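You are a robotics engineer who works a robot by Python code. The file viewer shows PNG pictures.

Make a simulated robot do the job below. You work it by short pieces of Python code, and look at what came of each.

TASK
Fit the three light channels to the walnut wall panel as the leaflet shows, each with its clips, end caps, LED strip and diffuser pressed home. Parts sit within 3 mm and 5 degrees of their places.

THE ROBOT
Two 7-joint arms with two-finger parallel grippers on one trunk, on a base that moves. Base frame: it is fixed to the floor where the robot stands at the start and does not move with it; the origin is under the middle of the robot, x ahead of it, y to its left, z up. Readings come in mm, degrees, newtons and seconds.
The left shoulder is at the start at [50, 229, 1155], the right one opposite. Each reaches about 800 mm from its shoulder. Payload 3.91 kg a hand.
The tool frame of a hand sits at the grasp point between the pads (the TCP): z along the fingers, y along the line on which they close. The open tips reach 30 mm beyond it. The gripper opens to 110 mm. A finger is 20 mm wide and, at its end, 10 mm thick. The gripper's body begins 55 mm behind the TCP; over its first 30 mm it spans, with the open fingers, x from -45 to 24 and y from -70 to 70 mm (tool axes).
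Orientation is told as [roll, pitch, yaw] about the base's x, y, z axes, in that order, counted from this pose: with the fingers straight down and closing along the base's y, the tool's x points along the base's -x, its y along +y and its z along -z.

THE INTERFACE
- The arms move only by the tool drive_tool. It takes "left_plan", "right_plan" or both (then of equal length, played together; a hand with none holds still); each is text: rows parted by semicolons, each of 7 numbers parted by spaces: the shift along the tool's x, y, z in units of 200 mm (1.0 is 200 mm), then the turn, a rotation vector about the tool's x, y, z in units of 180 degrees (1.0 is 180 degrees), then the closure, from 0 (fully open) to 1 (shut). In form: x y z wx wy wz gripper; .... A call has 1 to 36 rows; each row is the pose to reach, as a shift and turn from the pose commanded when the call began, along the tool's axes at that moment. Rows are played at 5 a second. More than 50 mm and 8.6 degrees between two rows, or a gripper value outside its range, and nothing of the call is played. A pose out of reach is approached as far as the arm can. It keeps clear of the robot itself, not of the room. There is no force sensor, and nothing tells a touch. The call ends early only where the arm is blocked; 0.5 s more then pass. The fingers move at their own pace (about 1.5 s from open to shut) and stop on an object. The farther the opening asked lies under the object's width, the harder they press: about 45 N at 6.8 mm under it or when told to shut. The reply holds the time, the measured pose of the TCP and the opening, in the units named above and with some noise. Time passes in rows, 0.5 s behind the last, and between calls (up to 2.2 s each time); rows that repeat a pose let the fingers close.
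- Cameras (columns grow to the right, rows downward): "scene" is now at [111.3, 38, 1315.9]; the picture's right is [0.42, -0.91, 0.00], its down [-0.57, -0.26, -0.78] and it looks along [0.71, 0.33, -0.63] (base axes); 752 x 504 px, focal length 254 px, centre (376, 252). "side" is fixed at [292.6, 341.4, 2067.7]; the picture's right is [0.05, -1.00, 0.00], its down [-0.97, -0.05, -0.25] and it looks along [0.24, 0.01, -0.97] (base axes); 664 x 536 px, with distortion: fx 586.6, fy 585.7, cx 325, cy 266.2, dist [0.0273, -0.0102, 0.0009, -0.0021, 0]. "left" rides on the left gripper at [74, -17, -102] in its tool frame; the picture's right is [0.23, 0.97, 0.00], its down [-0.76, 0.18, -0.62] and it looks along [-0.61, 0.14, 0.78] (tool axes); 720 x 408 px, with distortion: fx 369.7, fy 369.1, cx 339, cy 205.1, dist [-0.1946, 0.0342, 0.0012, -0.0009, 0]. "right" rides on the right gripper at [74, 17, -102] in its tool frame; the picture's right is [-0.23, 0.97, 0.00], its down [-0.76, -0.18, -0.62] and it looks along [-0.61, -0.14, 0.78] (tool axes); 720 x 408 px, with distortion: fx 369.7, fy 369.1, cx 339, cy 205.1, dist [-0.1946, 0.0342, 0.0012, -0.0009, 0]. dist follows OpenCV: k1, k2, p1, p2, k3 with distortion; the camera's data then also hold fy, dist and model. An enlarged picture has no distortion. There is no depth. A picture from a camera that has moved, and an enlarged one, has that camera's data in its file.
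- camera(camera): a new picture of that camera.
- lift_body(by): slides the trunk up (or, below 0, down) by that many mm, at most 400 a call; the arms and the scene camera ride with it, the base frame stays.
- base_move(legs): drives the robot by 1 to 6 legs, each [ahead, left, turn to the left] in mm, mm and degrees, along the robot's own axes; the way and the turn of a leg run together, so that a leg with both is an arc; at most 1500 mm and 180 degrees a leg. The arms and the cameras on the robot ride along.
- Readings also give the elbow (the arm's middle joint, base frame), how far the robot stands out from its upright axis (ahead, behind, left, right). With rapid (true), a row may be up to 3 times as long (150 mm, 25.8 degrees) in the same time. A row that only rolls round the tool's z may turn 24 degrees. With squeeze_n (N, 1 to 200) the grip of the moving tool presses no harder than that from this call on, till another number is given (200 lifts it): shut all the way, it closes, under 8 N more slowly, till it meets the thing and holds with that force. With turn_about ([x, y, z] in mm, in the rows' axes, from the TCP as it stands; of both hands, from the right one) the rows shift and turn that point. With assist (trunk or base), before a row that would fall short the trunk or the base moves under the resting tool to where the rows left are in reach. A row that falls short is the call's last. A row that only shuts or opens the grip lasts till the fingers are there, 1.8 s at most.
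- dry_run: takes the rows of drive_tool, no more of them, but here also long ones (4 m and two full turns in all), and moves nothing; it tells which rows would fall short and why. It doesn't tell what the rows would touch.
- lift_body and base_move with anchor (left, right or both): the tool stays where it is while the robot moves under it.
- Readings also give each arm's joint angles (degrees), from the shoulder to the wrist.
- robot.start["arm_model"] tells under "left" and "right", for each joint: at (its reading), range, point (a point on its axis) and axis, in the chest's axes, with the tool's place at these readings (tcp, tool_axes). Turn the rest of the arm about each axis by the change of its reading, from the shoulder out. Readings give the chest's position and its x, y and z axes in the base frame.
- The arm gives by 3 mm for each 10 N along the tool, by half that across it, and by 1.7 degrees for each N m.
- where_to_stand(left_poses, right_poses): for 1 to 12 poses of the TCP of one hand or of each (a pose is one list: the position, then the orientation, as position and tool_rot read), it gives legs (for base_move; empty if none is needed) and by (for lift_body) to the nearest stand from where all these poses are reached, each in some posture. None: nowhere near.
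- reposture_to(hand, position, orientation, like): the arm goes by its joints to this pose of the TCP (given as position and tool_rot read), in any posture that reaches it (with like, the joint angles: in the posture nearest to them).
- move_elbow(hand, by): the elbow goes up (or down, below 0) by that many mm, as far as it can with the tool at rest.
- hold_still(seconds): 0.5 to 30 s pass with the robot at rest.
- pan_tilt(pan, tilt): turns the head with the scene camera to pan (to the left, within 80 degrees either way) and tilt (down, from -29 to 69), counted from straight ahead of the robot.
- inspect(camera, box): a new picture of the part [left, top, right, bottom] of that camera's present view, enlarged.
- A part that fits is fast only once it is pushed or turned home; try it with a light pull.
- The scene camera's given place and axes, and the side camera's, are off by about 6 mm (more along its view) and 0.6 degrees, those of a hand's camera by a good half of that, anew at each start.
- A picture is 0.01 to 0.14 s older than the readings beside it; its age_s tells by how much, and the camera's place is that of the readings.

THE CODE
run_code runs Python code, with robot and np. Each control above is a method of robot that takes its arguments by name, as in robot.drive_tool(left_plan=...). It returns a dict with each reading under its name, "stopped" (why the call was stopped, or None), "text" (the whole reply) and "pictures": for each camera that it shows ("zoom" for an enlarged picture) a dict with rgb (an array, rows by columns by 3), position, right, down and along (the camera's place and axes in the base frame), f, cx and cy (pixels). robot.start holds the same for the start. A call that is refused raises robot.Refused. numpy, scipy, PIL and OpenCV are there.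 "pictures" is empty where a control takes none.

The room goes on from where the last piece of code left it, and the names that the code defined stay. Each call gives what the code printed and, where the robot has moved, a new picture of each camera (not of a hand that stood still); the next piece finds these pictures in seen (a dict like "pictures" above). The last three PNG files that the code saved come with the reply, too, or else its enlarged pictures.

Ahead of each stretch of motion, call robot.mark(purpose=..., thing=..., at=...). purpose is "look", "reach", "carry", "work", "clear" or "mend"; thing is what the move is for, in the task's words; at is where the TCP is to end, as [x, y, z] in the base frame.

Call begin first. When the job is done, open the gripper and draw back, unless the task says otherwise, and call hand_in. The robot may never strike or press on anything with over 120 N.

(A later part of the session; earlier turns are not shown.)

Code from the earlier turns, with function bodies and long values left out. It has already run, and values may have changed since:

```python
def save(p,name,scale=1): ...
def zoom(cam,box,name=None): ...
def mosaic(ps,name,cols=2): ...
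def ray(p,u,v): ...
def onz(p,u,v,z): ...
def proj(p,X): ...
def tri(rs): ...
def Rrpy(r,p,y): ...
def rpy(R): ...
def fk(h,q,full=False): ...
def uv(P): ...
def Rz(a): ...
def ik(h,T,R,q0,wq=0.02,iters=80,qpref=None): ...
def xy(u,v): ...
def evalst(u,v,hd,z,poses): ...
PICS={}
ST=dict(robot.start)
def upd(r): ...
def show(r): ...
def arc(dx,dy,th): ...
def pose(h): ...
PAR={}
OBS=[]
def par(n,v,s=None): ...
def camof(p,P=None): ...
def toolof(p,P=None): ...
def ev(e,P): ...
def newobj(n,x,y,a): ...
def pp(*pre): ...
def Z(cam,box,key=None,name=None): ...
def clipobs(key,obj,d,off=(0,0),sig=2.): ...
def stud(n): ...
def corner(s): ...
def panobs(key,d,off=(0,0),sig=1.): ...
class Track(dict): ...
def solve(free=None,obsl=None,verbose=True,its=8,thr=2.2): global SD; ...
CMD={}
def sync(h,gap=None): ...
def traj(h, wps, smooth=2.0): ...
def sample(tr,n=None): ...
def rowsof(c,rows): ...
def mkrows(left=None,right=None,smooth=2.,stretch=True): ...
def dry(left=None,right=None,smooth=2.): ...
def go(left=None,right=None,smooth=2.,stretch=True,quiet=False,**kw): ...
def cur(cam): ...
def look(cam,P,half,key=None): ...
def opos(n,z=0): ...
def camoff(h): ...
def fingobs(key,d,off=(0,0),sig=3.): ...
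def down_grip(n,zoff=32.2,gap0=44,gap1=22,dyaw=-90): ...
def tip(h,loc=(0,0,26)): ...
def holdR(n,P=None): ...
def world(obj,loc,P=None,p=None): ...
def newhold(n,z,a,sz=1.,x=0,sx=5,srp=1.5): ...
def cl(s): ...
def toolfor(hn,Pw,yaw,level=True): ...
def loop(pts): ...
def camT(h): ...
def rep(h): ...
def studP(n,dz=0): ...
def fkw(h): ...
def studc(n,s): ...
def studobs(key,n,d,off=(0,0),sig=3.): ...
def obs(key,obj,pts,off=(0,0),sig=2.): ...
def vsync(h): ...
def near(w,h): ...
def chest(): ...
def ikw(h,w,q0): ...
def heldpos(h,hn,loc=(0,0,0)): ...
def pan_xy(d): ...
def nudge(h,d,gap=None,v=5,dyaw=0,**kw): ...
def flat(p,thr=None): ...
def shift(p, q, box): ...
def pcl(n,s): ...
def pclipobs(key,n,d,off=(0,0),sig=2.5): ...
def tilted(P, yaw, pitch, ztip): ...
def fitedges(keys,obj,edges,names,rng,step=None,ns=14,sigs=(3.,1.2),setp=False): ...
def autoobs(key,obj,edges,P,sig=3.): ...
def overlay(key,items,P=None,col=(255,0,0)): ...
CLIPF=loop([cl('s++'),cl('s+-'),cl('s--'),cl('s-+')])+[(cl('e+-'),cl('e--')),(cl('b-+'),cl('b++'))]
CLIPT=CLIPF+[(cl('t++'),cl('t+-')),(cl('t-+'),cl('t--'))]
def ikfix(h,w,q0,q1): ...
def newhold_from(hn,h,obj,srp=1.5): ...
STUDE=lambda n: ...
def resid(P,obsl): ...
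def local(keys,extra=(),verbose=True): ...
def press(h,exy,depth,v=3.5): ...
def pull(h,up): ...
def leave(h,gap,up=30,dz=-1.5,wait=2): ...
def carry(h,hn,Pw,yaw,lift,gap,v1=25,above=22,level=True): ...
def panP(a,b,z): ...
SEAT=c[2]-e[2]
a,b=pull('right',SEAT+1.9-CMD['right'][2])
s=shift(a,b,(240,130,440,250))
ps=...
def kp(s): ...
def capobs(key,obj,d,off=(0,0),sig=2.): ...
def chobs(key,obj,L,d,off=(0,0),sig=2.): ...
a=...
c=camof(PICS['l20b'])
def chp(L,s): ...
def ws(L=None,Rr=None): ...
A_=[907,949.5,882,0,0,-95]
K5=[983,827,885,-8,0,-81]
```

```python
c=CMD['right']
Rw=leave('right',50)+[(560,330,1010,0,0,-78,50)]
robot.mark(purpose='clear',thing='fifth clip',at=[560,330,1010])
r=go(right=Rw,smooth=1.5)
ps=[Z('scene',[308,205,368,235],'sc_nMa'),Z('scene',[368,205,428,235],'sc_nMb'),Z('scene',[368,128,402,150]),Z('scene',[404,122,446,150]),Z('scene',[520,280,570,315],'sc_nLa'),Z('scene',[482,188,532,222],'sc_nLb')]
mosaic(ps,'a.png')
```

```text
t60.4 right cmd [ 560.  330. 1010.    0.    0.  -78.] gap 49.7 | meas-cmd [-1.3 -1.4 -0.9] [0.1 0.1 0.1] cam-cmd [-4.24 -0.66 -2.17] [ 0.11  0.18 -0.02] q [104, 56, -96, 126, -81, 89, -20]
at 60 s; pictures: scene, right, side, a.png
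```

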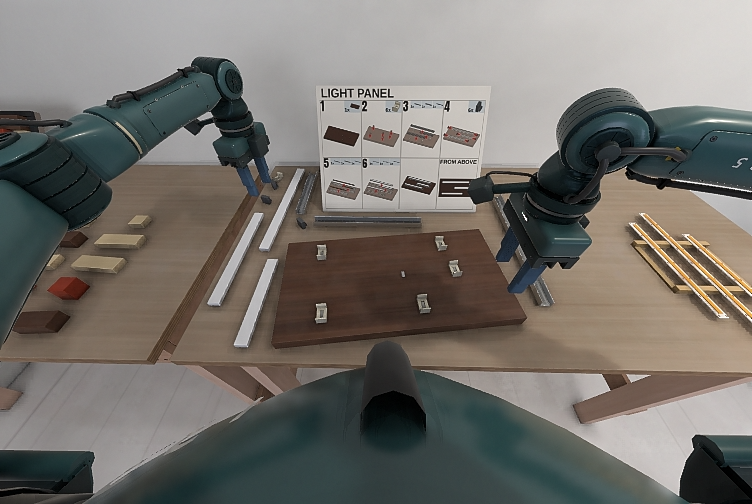

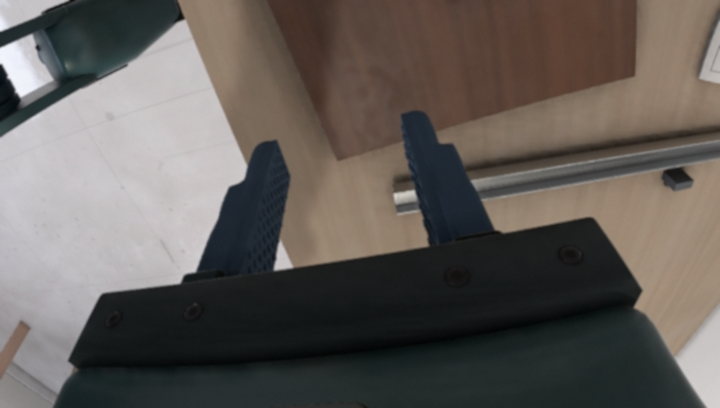

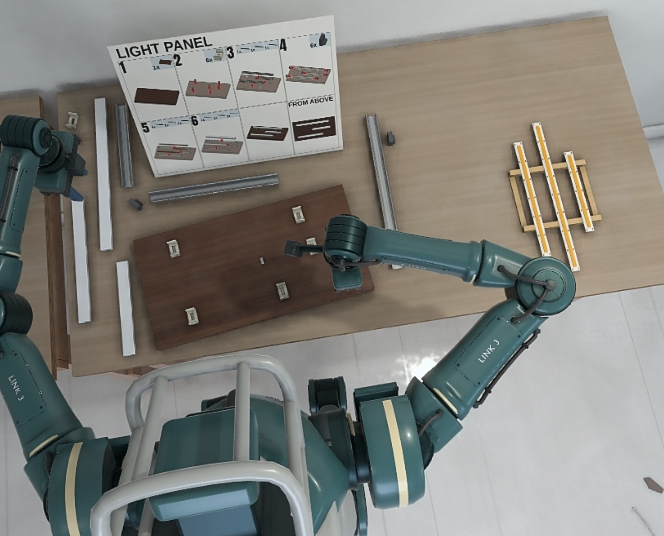

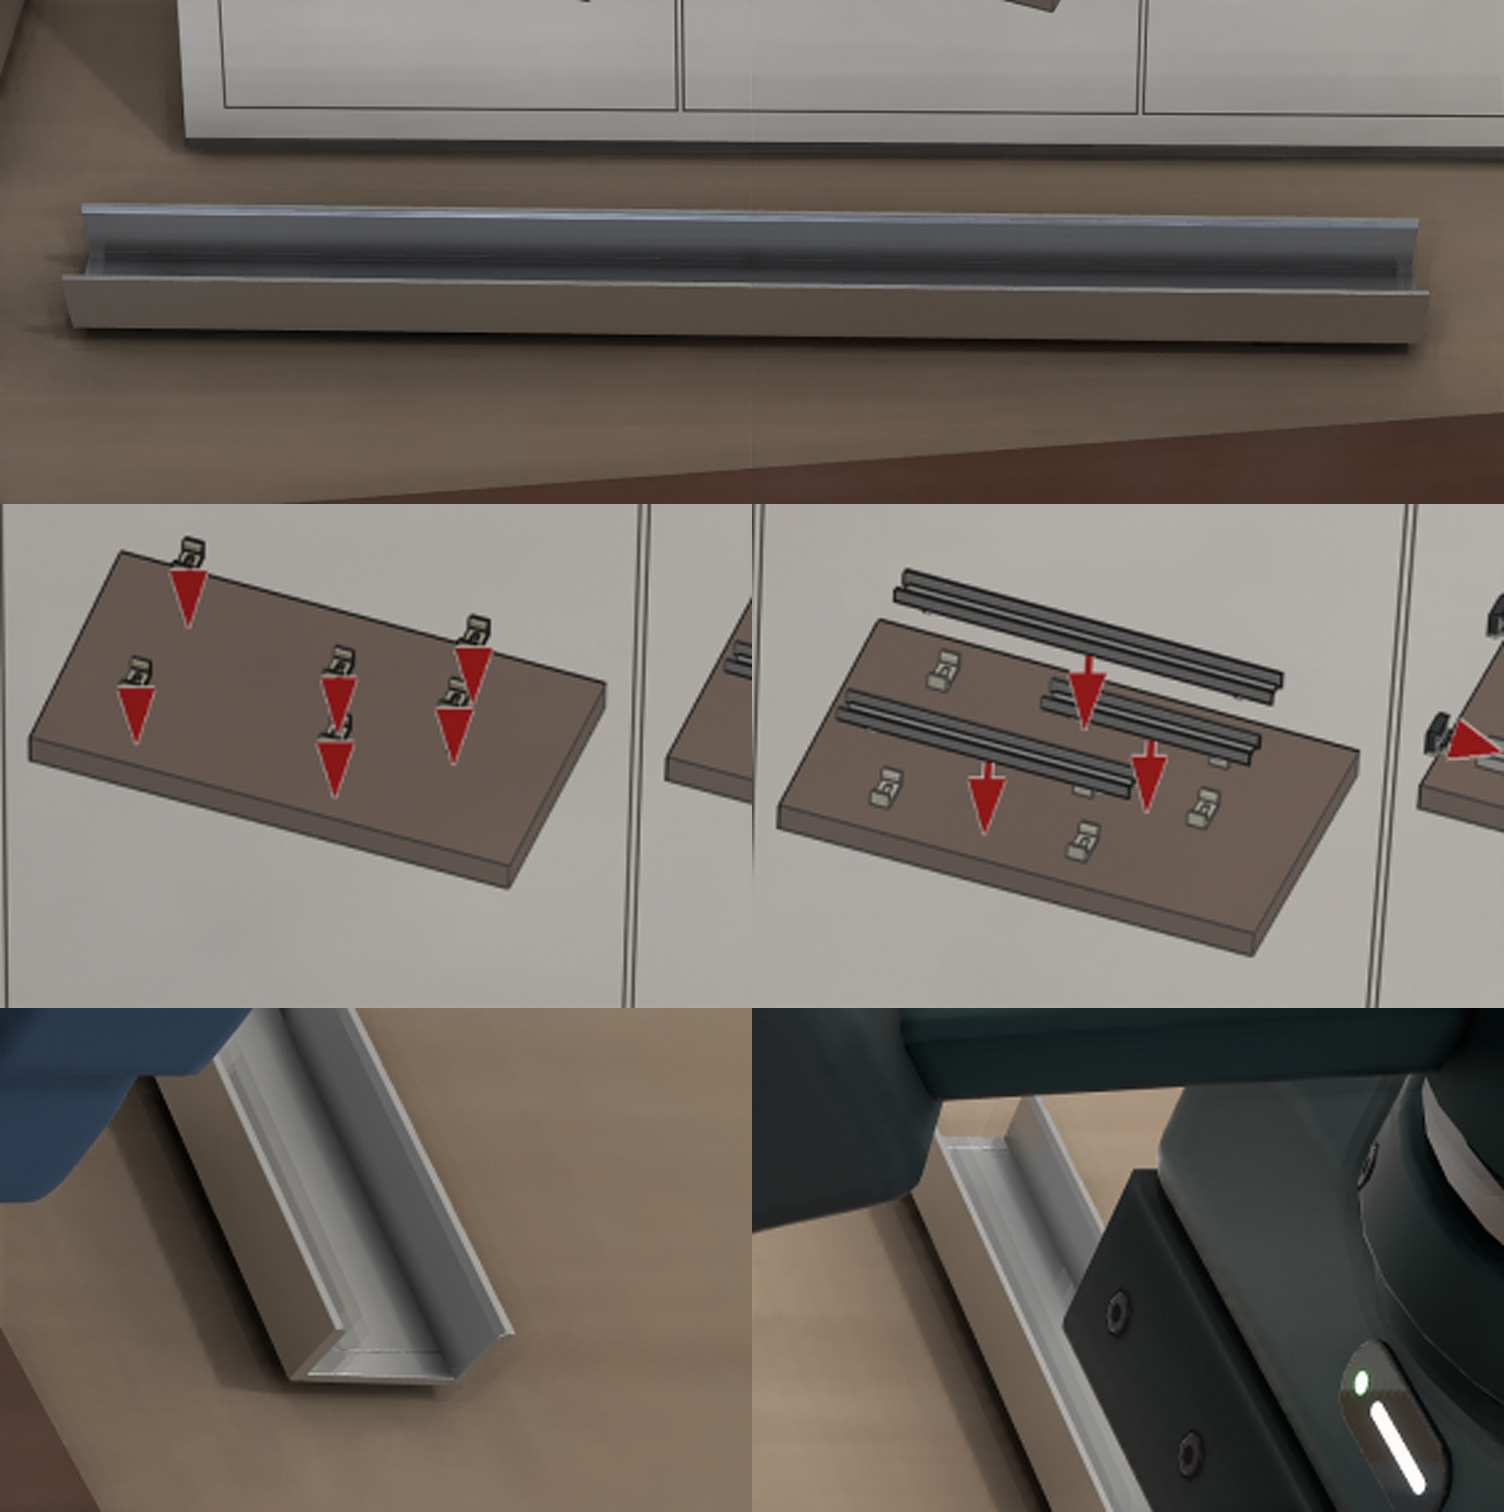

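```python
qs=[Z('right',[375,165,435,230],'r22a'),Z('right',[640,125,720,200],'r22b'),Z('right',[310,135,370,180],'r22c'),Z('right',[605,55,665,100],'r22d'),look('side',[962,275,862],25,'side_nLb'),Z('scene',[434,160,482,208],'leaf_above2')]
mosaic(qs,'a.png')
def basepose():
    c,C=chest();return c[:2],np.degrees(np.arctan2(C[1,0],C[0,0]))
def leg_to(u,v,rel):
    p,hd=basepose();d=Rz(-hd)@np.r_[xy(u,v)-p,0];return arc(d[0],d[1],rel+12-hd)
L=leg_to(-186,505,-44);print(L)
robot.mark(purpose='reach',thing='far clip',at=[float(v) for v in opos('cA',32)])
r=upd(robot.base_move(legs=[L],anchor='left'));show(r);print(r['text']);p,hd=basepose();print(uv(p),hd-12)
```

```text
[28.306742507169467, 123.23758820730771, -44.65620741025012]
t 67.3 stopped None
left [715.6, 857.2, 984.5] [0.2, -0.1, -90.2] gap 44.7 q [82.3, 109.9, -80.4, 115.0, 93.3, -90.9, -52.7] el [462.8, 1024.5, 1168.3]
right [409.3, 200.3, 1008.7] [0.1, 0.1, -122.6] gap 49.7 q [104.1, 56.2, -96.0, 126.4, -80.4, 89.8, -19.7] el [156.8, 33.6, 1196.5]
base [213.2, 559.0, -32.4] chest [213.7, 558.7, 1152.0]
time_s: 67.3
left_position: [715.6, 857.2, 984.5]
left_tool_rot: [0.2, -0.1, -90.2]
left_finger_gap: 44.7
left_joint angles: [82.3, 109.9, -80.4, 115.0, 93.3, -90.9, -52.7]
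left_elbow: [462.8, 1024.5, 1168.3]
right_position: [409.3, 200.3, 1008.7]
right_tool_rot: [0.1, 0.1, -122.6]
right_finger_gap: 49.7
right_joint angles: [104.1, 56.2, -96.0, 126.4, -80.4, 89.8, -19.7]
right_elbow: [156.8, 33.6, 1196.5]
trunk travel left (down, up): [-373.0, 130.0]
robot x, y, heading: [213.2, 559.0, -32.4]
stands out: [413.0, 295.0, 597.0, 536.0]
chest position: [213.7, 558.7, 1152.0]
chest axes: [[0.8468, -0.532, -0.0004], [0.532, 0.8468, 0.0004], [0.0001, -0.0006, 1.0]]
head pan, tilt: [0.1, 48.0]
[-186.79  501.96] -44.138990524344614
at 67 s; pictures: scene, right, side, a.png
```

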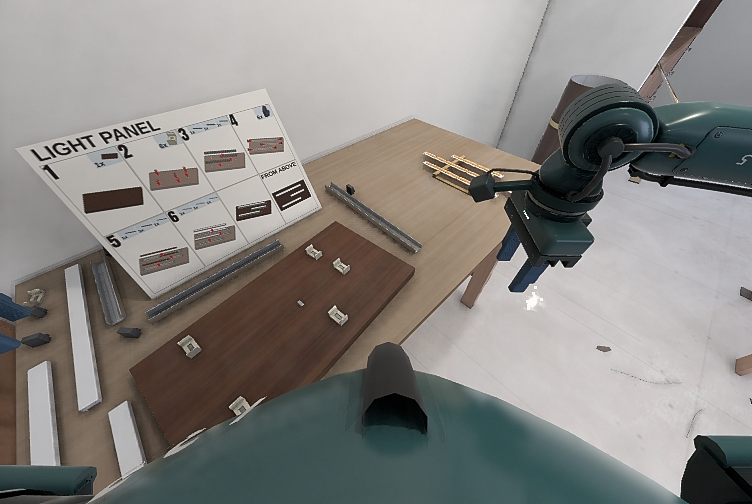

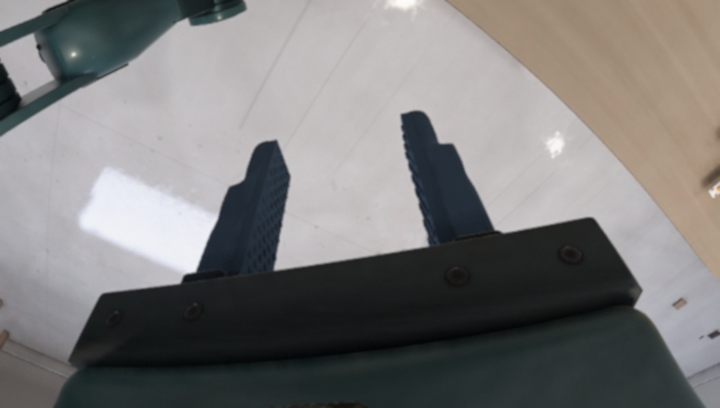

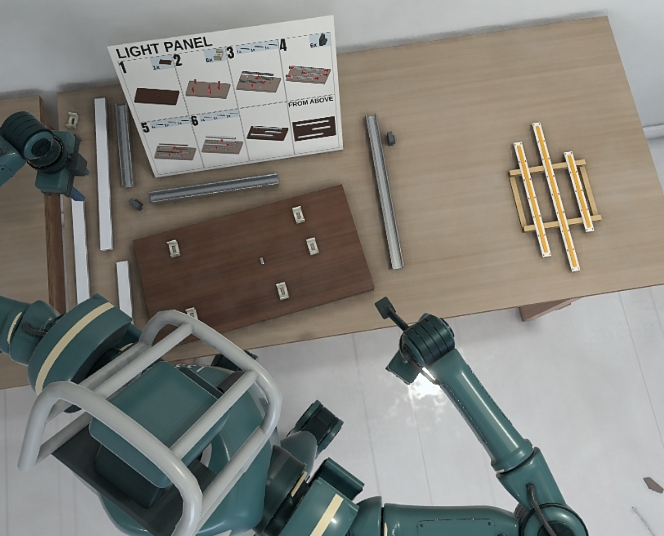

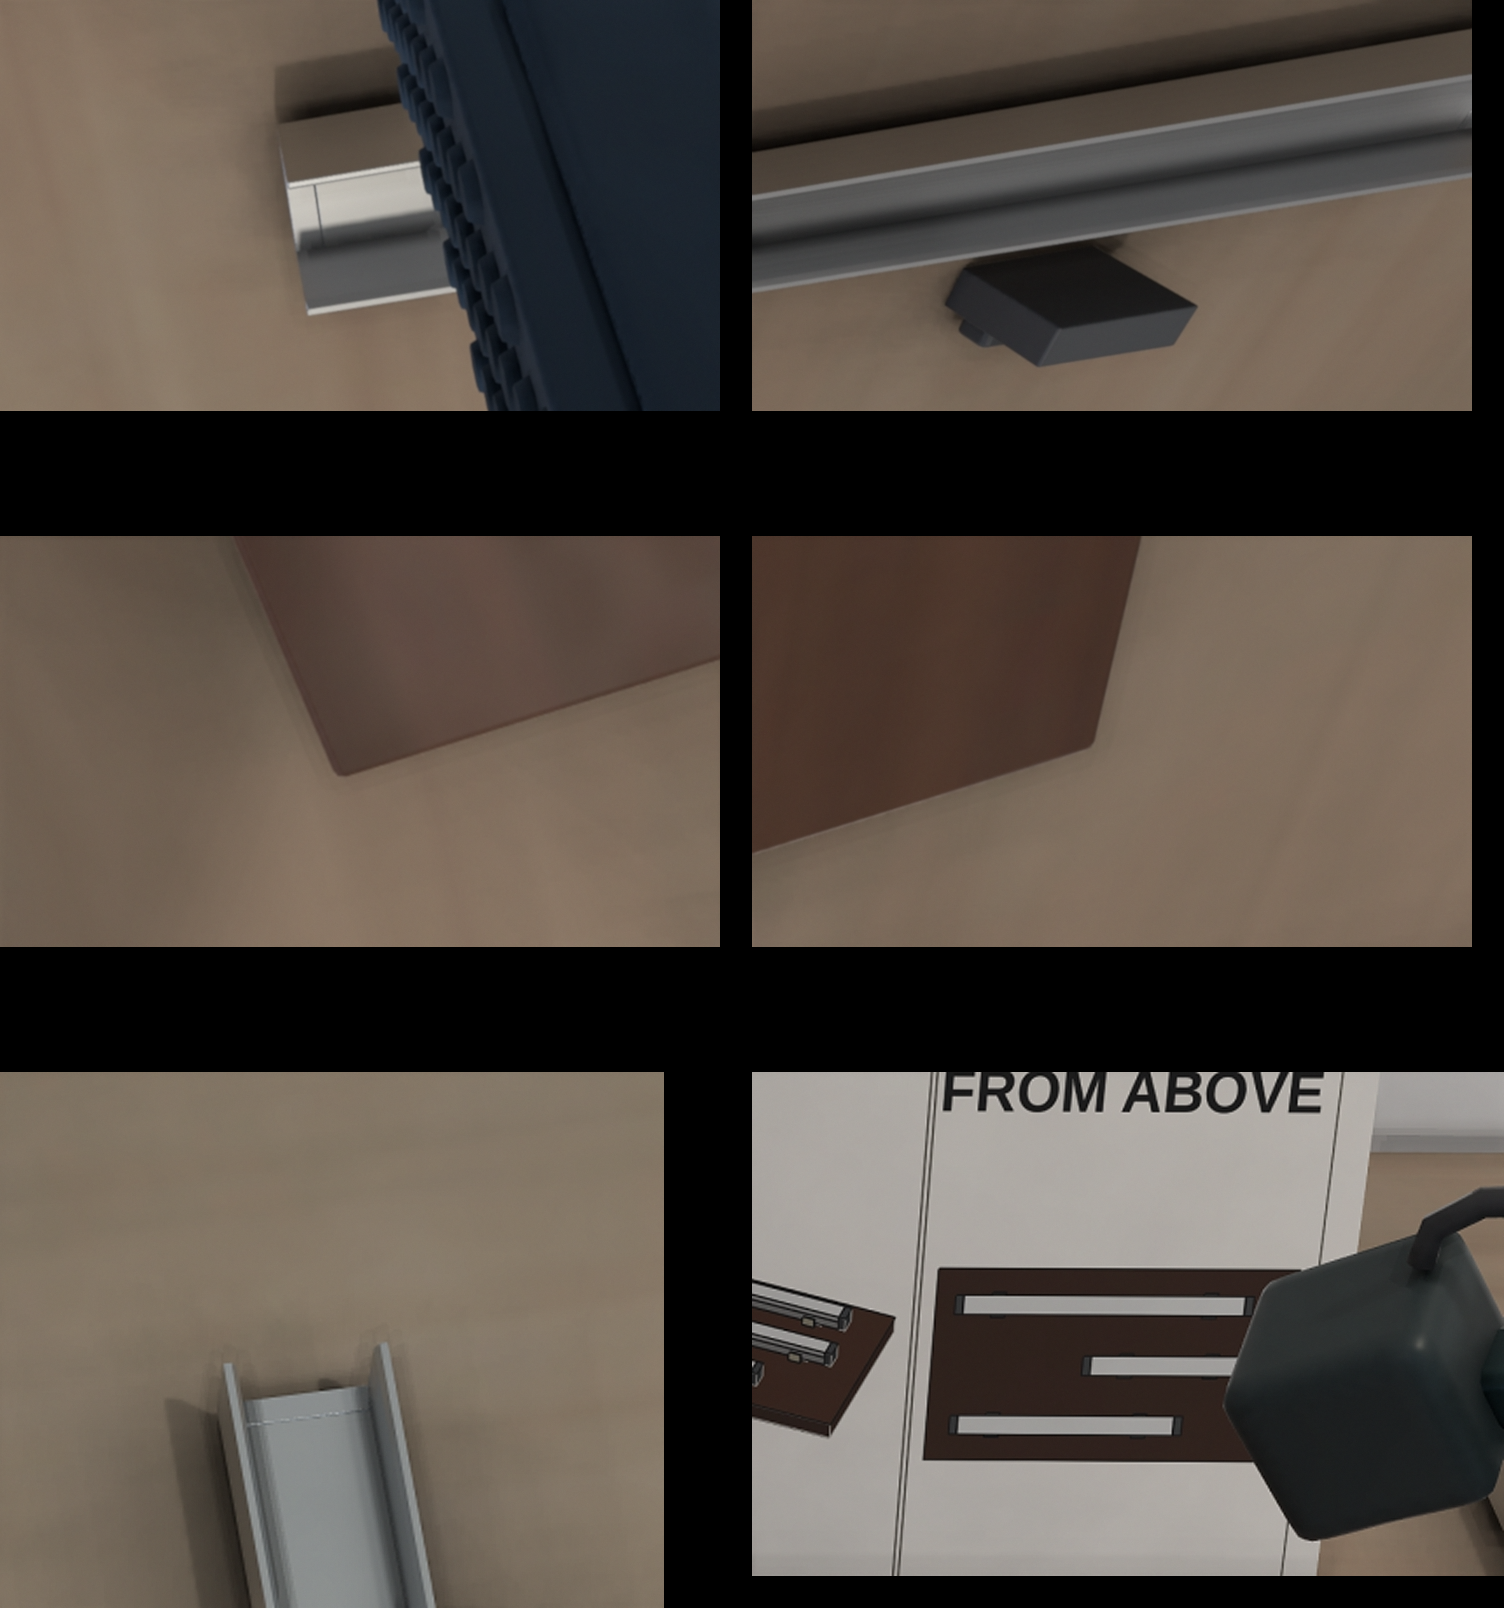

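```python
newobj('nL',783,241,11.3)
chobs('r22a','nL','LL',{'-+b':(277,123),'-+t':(287,183),'--t':(308,315)},sig=3)
chobs('side_nLb','nL','LL',{'++t':(223,1364),'+-t':(388,1343)},(0,1072))
chobs('sc_nLa','nL','LL',{'-+b':(291,1379),'--b':(456,1383),'-+t':(335,1330),'--t':(515,1334)},(0,1008),3)
capobs('r22b','k4',{'b-t':(1057,329),'f-t':(1037,367),'b+t':(1198,306),'f+t':(1174,344),'b-b':(965,268),'f-b':(944,305),'b+b':(1094,245)},(752,0))
panobs('r22c',{'--':(339,779)},(0,536),3);panobs('r22d',{'+-':(1094,746)},(752,536),3)
solve();pp('nL','LL','N','C','k4')
sync('left');sync('right');CMD['left'][3:6]=[0.1,-0.05,-90.1]
wk=(*xy(565,725),1000,0,-30,-84,44)
r=dry([wk,(*opos('cA',66),0,0,PAR['cA.a']-90,40),(*opos('cA',32),0,0,PAR['cA.a']-90,40)])
```

```text
rms 0.50 it 4
  big r3 hF ('-sa', 'sb', 'tb') [-5.03  1.39]
  big r4d cD ('-A', 'B', 'H') [-2.62 -4.74]
CW=11.86(0.05); CD=9.47(0.10); CH=22.26(0.15); NW=11.77(0.08); NH=17.30(0.24); LL=180.10(0.29); k4.x=901.38(0.51); k4.y=228.42(0.48); k4.a=-77.60(0.47); NB=3.58(0.26); nL.x=780.05(0.44); nL.y=244.07(0.45); nL.a=11.21(0.10)
12 rows: every row is in reach
at 67 s; pictures: scene, side
```

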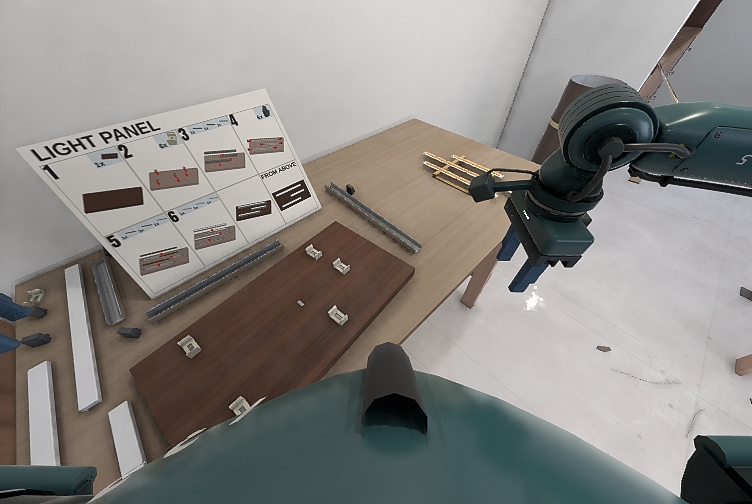

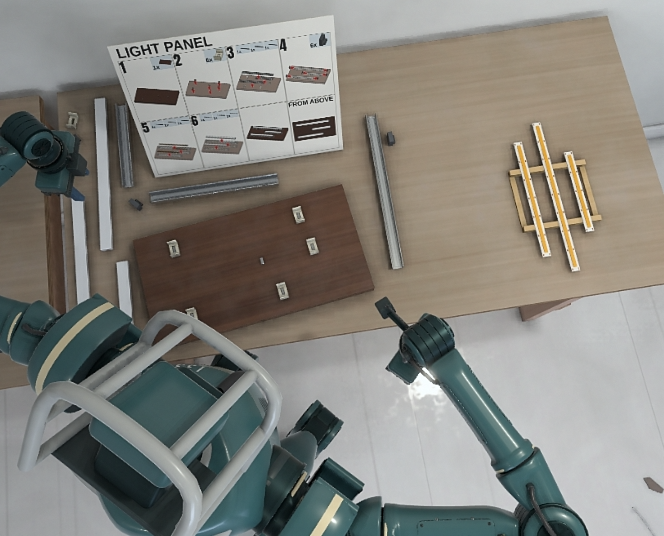

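```python
robot.mark(purpose='look',thing='sixth end cap behind the leaflet',at=[float(v) for v in wk[:3]])
r=go([wk])
ps=[look('left',np.r_[xy(622,500),860],90,'l23a'),look('left',np.r_[xy(622,250),860],90,'l23b'),look('left',opos('k5',10),25,'l23c'),look('left',opos('cA',7),25,'l23d')]
mosaic(ps,'a.png')
```

```text
t69.2 left cmd [ 902.51  933.07 1000.      0.    -30.    -84.  ] gap 44.7 | meas-cmd [-0.21  2.73 -0.5 ] [ 0.1 -0.2 -0.3] cam-cmd [-0.14  2.21 -0.78] [-0.11 -0.04 -0.15] q [86, 79, -78, 33, 113, -97, -96]
at 69 s; pictures: scene, left, side, a.png
```

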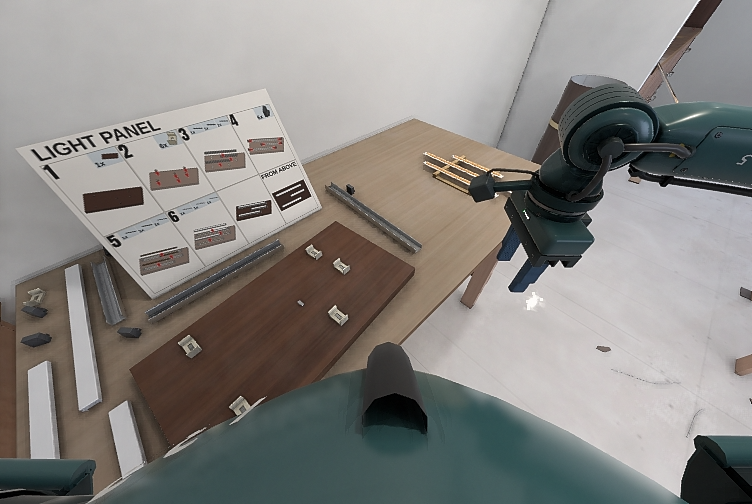

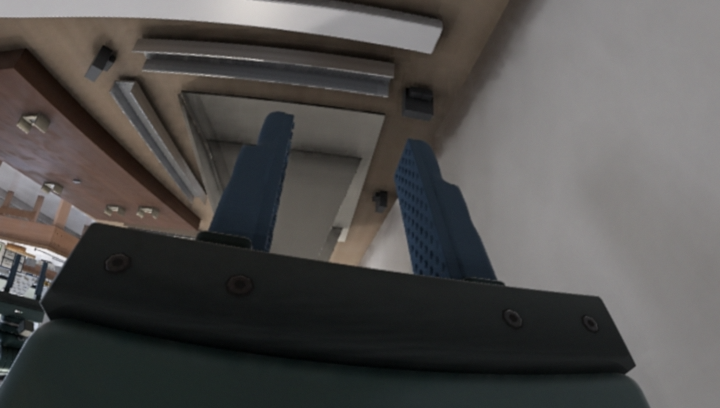

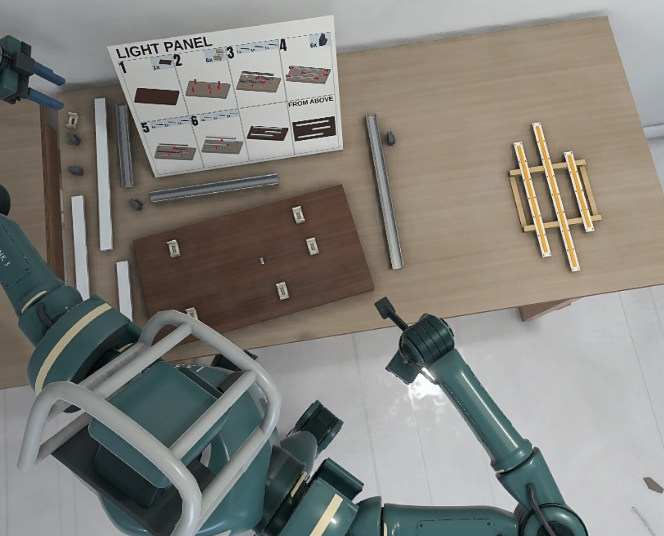

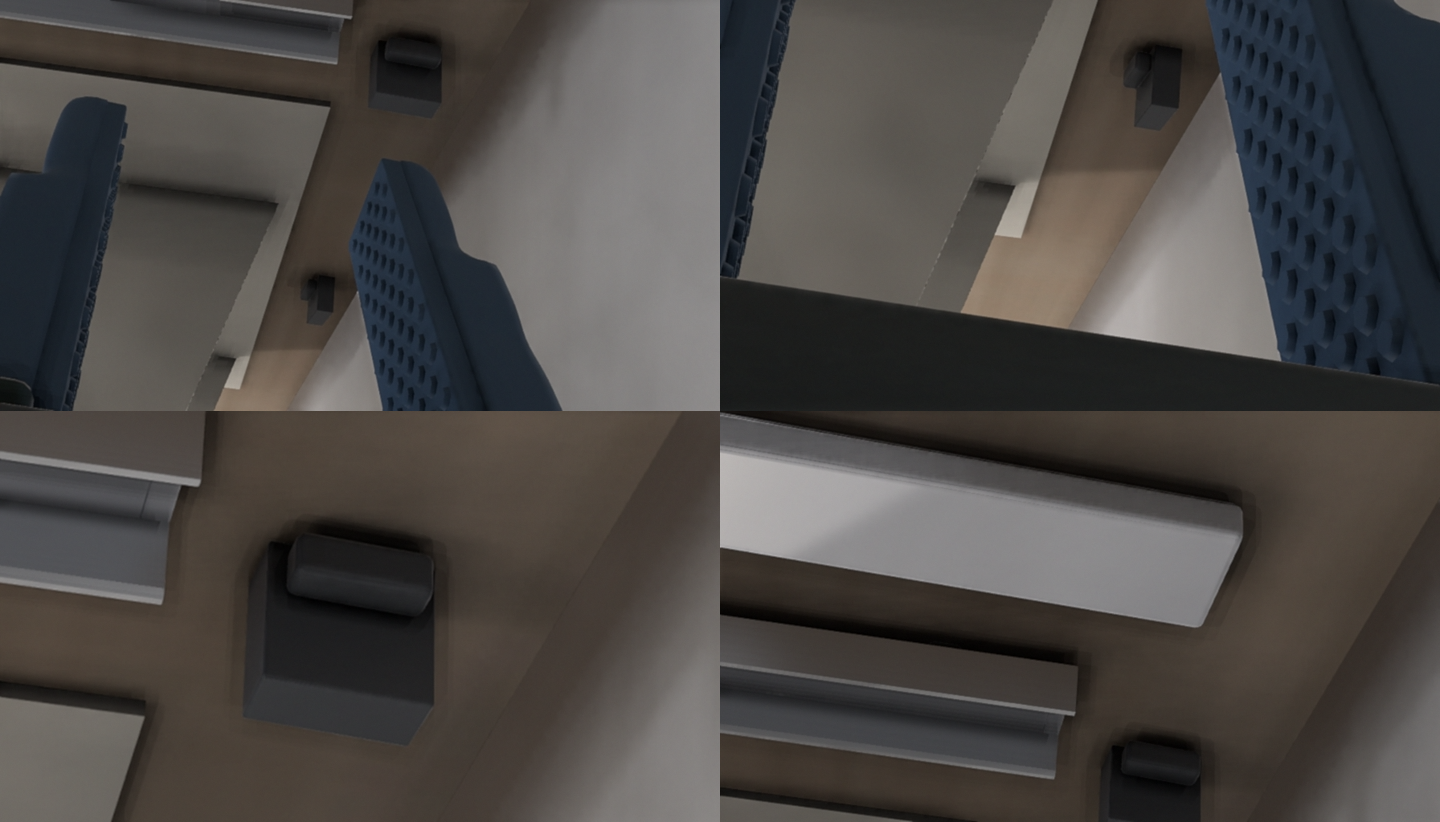

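```python
ps=[Z('left',[360,185,405,213],'l23e'),Z('left',[170,80,420,280],'l23f'),Z('left',[315,205,385,265],'l23g'),Z('left',[390,75,450,125],'l23h')]
mosaic(ps,'a.png')
CMD['left'][:3]+=[0,2,-.5]
y=PAR['cA.a']-90;P=opos('cA',66)
robot.mark(purpose='reach',thing='far clip',at=[float(v) for v in opos('cA',32)])
r=go([(P[0],P[1],P[2]+25,0,0,y,40),(*P,0,0,y,40,15)],smooth=1.5)
look('left',opos('cA',7),22,'l24');P_=fitedges('l24','cA',CLIPT,['cA.x','cA.y','cA.a'],[4,4,2]);autoobs('l24','cA',CLIPT,P_)
mosaic([overlay('l24',[('cA',CLIPT)],P_),look('left',opos('k1',10),22,'l24b'),look('left',opos('k2',10),22,'l24c'),look('left',opos('k5',10),22,'l24d')],'b.png')
```

```text
t71.1 left cmd [906.85 949.05 915.72   0.     0.   -94.93] gap 40.8 | meas-cmd [-0.85 -1.25 -0.62] [-0.1  -0.1  -0.07] cam-cmd [ 0.62 -1.39 -1.22] [-0.07  0.07  0.08] q [79, 78, -85, 47, 92, -84, -94]
fit cA {'cA.x': -1.34, 'cA.y': -0.41, 'cA.a': -0.38} score 39.5
at 71 s; pictures: scene, left, side, a.png, b.png
```

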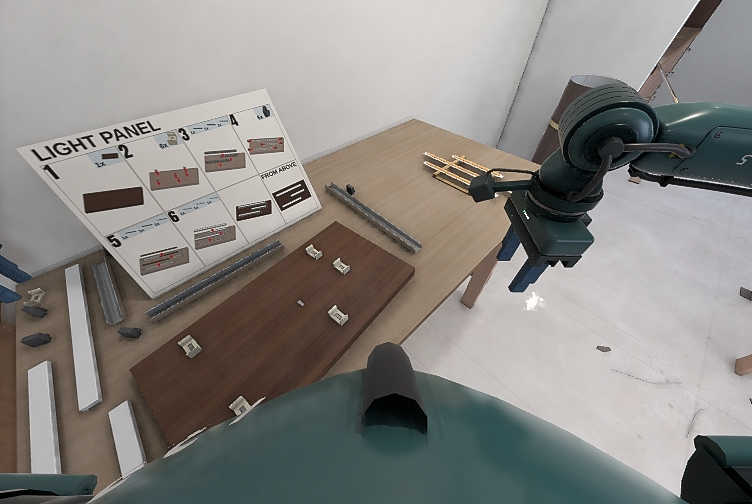

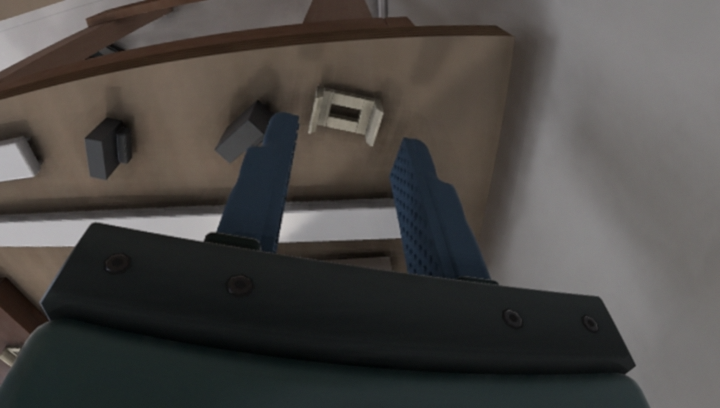

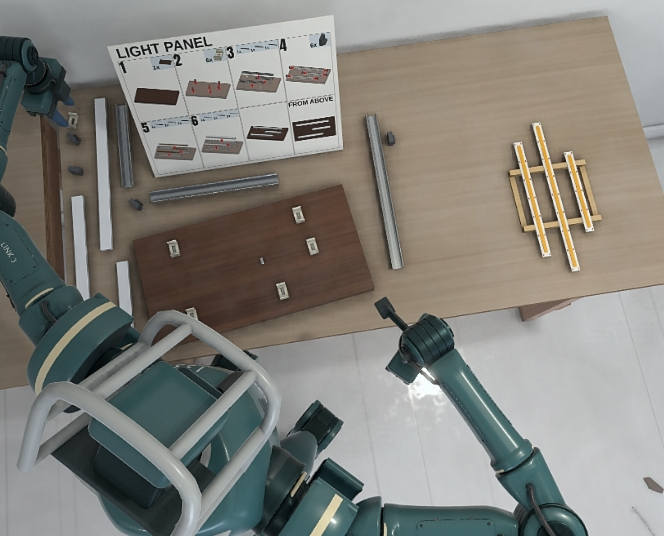

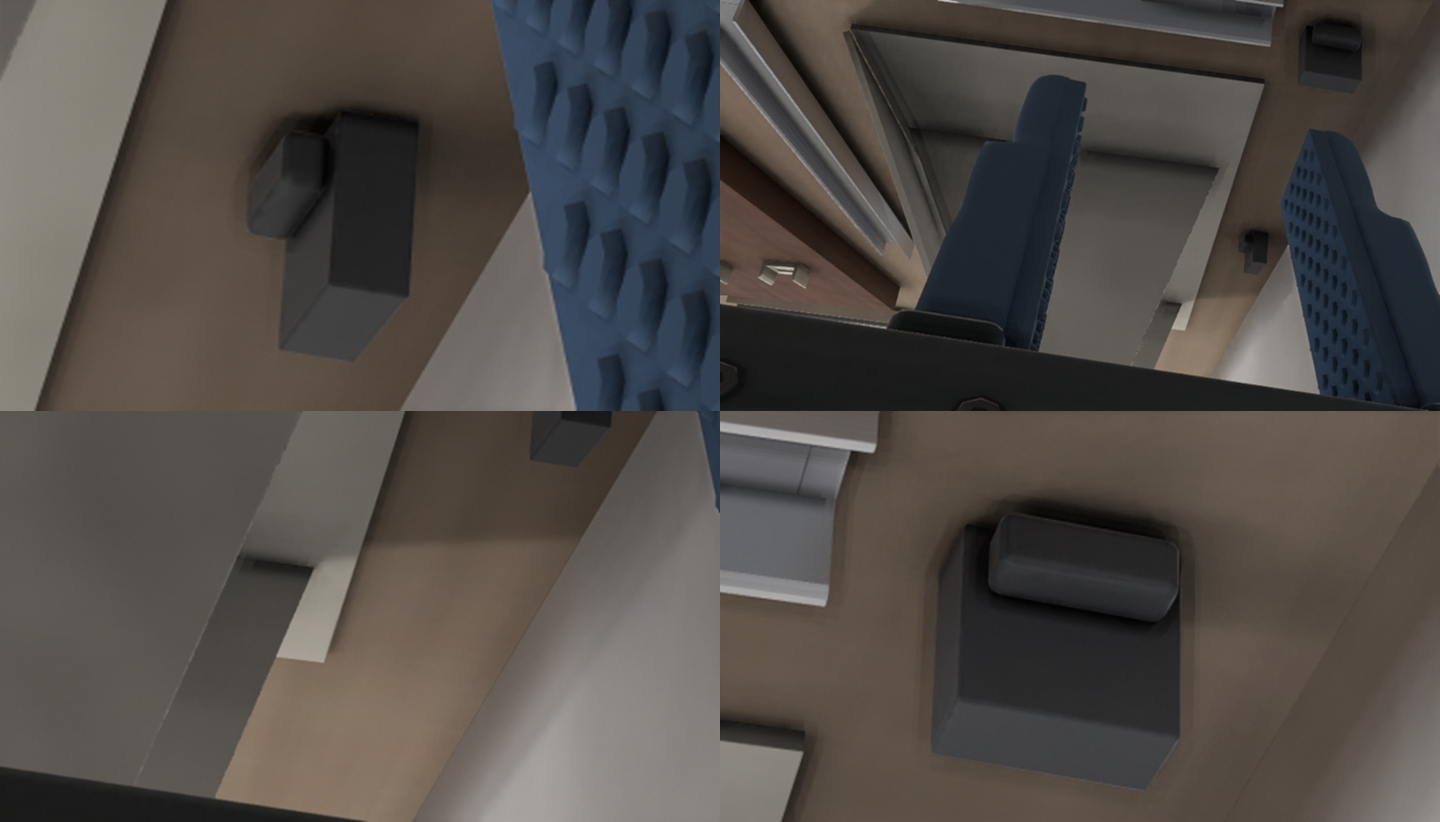

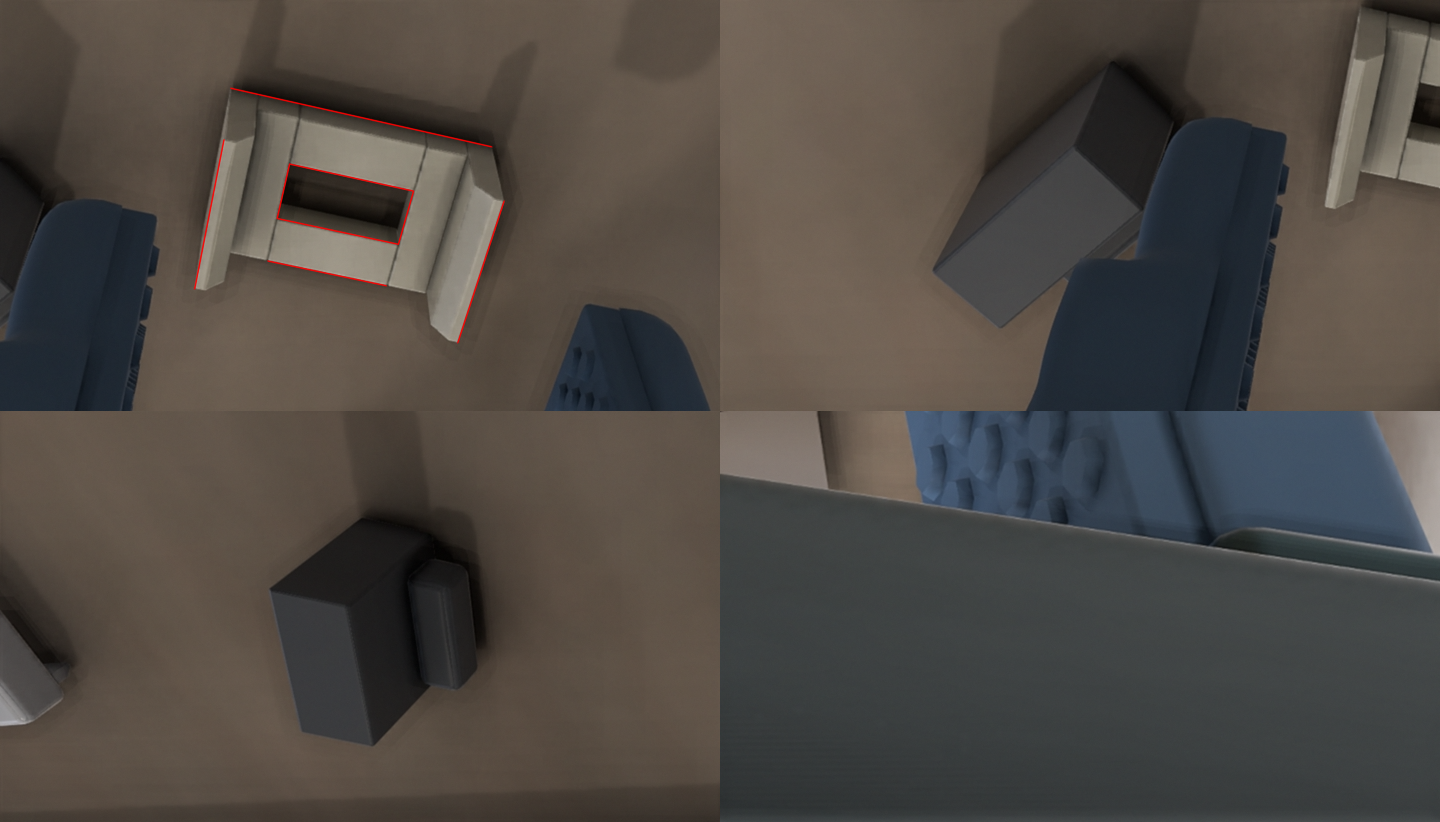

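```python
newobj('k6',1020,640,185)
capobs('l23e','k6',{'f-b':(340,112),'b-b':(418,122),'f-t':(330,285),'b-t':(409,296),'f+t':(279,349),'b+t':(353,361)},sig=3)
capobs('l23h','k5',{'f+b':(967,524),'f+t':(961,699),'f-t':(1179,739),'b+t':(931,751),'b-t':(1144,790),'b+b':(938,576)},(720,411),3)
capobs('l24b','k1',{'b+b':(1112,61),'b+t':(1074,146),'f+t':(1141,211),'b-t':(932,270),'f-t':(1001,328),'b-b':(980,179)},(720,0))
capobs('l24c','k2',{'b+b':(365,519),'b+t':(271,589),'f+t':(346,605),'b-t':(302,732),'f-t':(373,746)},(0,411))
chobs('l23c','nS','LS',{'++t':(200,486),'+-t':(162,604)},(0,411),3)
solve();pp('k','C','nS','cA','left@71','left@69')
for n in('k5','k6'): print(n,uv(opos(n)))
c=camof(PICS['l23f']);z=PAR['zt']+3
for nm,q in dict(plateBL=(1264,85),strut1=(1218,168),strut2=(1181,304),plateBR=(1186,331),plateFL=(853,27)).items(): print(nm,uv(onz(c,q[0]-720,q[1],z)))
vsync('left')
r=go(down_grip('cA',32.5,39),smooth=1.5)
look('left',tip('left',(0,0,30)),18,'l25');newhold_from('hA','left','cA',.7)
P_=fitedges('l25','hA',CLIPF,['hA.x','hA.y','hA.z'],[3,1,2]);autoobs('l25','hA',CLIPF,P_)
mosaic([overlay('l25',[('hA',CLIPF)],P_)],'a.png',1)
```

```text
rms 0.51 it 4
  big r3 hF ('-sa', 'sb', 'tb') [-5.05  1.42]
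  big r4d cD ('-A', 'B', 'H') [-2.63 -4.8 ]
cA.x=906.20(0.48); cA.y=948.70(0.51); cA.a=-5.09(0.27); CW=11.81(0.04); CD=9.47(0.08); CH=22.33(0.12); k1.x=862.63(0.45); k1.y=933.78(0.48); k1.a=-43.07(0.37); k2.x=788.62(0.43); k2.y=919.16(0.46); k2.a=-8.09(0.45); k3.x=717.51(0.32); k3.y=776.92(0.36); k3.a=-34.41(0.35); k4.x=901.42(0.50); k4.y=228.53(0.44); k4.a=-77.50(0.46); k5.x=981.58(0.64); k5.y=831.47(0.56); k5.a=98.38(0.57); nS.x=853.61(0.44); nS.y=821.83(0.45); nS.a=12.13(0.13); left@71.1x=0.68(0.45); left@71.1y=0.53(0.48); left@71.1z=0.75(0.48); left@71.1u=0.00(0.10); left@71.1v=0.04(0.09); left@71.1w=-0.01(0.08); k6.x=1031.39(1.11); k6.y=620.11(1.61); k6.a=187.29(0.80); left@69.2x=-0.55(0.56); left@69.2y=-0.76(0.63); left@69.2z=0.51(0.59); left@69.2u=-0.05(0.09); left@69.2v=-0.01(0.09); left@69.2w=-0.03(0.10)
k5 [620.93 609.01]
k6 [625.68 391.94]
plateBL [599.6  570.09]
strut1 [589.78 487.86]
strut2 [591.79 233.77]
plateBR [604.6  148.93]
plateFL [412.58 570.31]
t73.3 left cmd [906.2  948.7  881.94   0.     0.   -95.09] gap 29.8 | meas-cmd [ 1.2  -0.9   0.76] [-0.1  -0.1   0.09] cam-cmd [ 1.96  0.84 -0.33] [-0.07  0.05  0.38] q [77, 76, -91, 45, 98, -78, -95]
fit hA {'hA.x': 1.02, 'hA.y': -0.12, 'hA.z': 0.91} score 31.7
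at 73 s; pictures: scene, left, side, a.png
```

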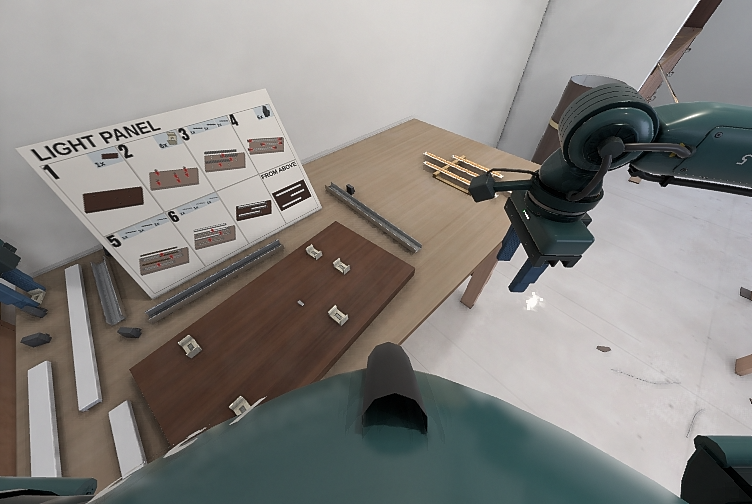

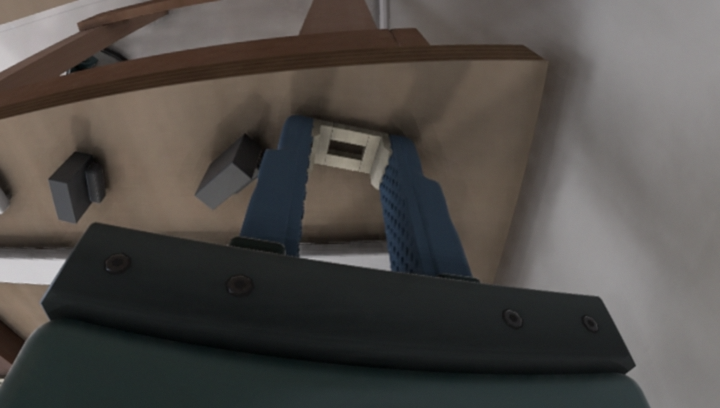

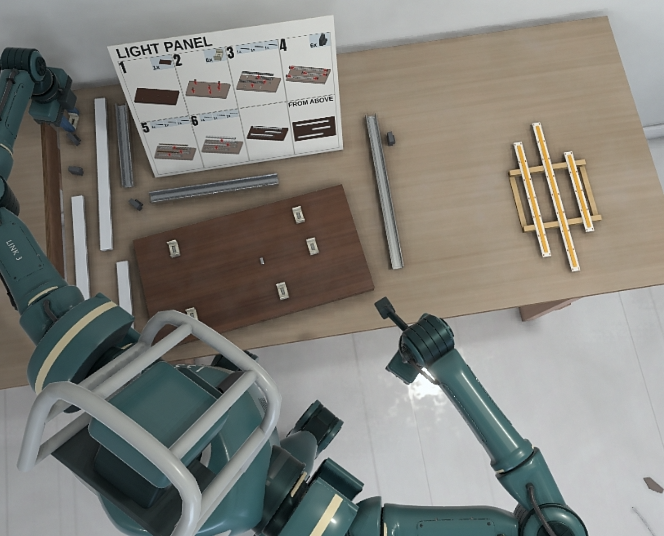

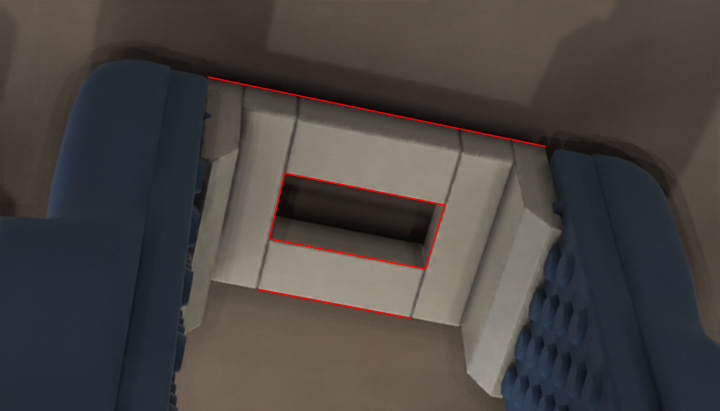

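```python
solve(verbose=False);pp('hA')
Lw=carry('left','hA',panP(0,-17,PAR['SH']+6),PAR['pan.a'],70,22,level=False)
Lw.insert(1,(*xy(340,660),Lw[0][2]+5,0,0,-85,22))
d=dry(Lw+[tuple(np.array(Lw[-1])-[0,0,22,0,0,0,0,0])])
assert 'every row' in d['text']
robot.mark(purpose='carry',thing='last clip to its stud',at=[float(v) for v in Lw[-1][:3]])
r=go(Lw,smooth=2)
ps=[look('left',tip('left',(0,0,30)),12,'l26'),look('left',studP('M2',7),20,'l26b')]
P_=fitedges('l26','hA',CLIPF,['hA.x','hA.y','hA.z'],[1,1,1]);autoobs('l26','hA',CLIPF,P_)
ps.append(overlay('l26',[('hA',CLIPF),('pan',STUDE('S1'))]));ps.append(look('scene',studP('S1',7),20,'sc26'))
mosaic(ps,'a.png');print('err',pan_xy(heldpos('left','hA')-studP('S1')))
```

```text
hA.x=0.33(0.49); hA.y=-0.08(0.21); hA.z=-32.69(0.81); hA.a=90.01(0.55); hA.r=0.12(0.66); hA.p=0.09(0.67)
23 rows: every row is in reach
t77.9 left cmd [597.99 497.99 915.91   0.     0.   -70.84] gap 29.8 | meas-cmd [-0.99 -0.19 -0.11] [0.2  0.   0.04] cam-cmd [ 2.03 -0.28 -2.88] [ 0.09 -0.01  0.29] q [83, 47, -92, 124, 82, -87, 39]
fit hA {'hA.x': -0.0, 'hA.y': -0.02, 'hA.z': 0.04} score 36.5
err [-0.94  3.1   9.58]
at 78 s; pictures: scene, left, side, a.png
```

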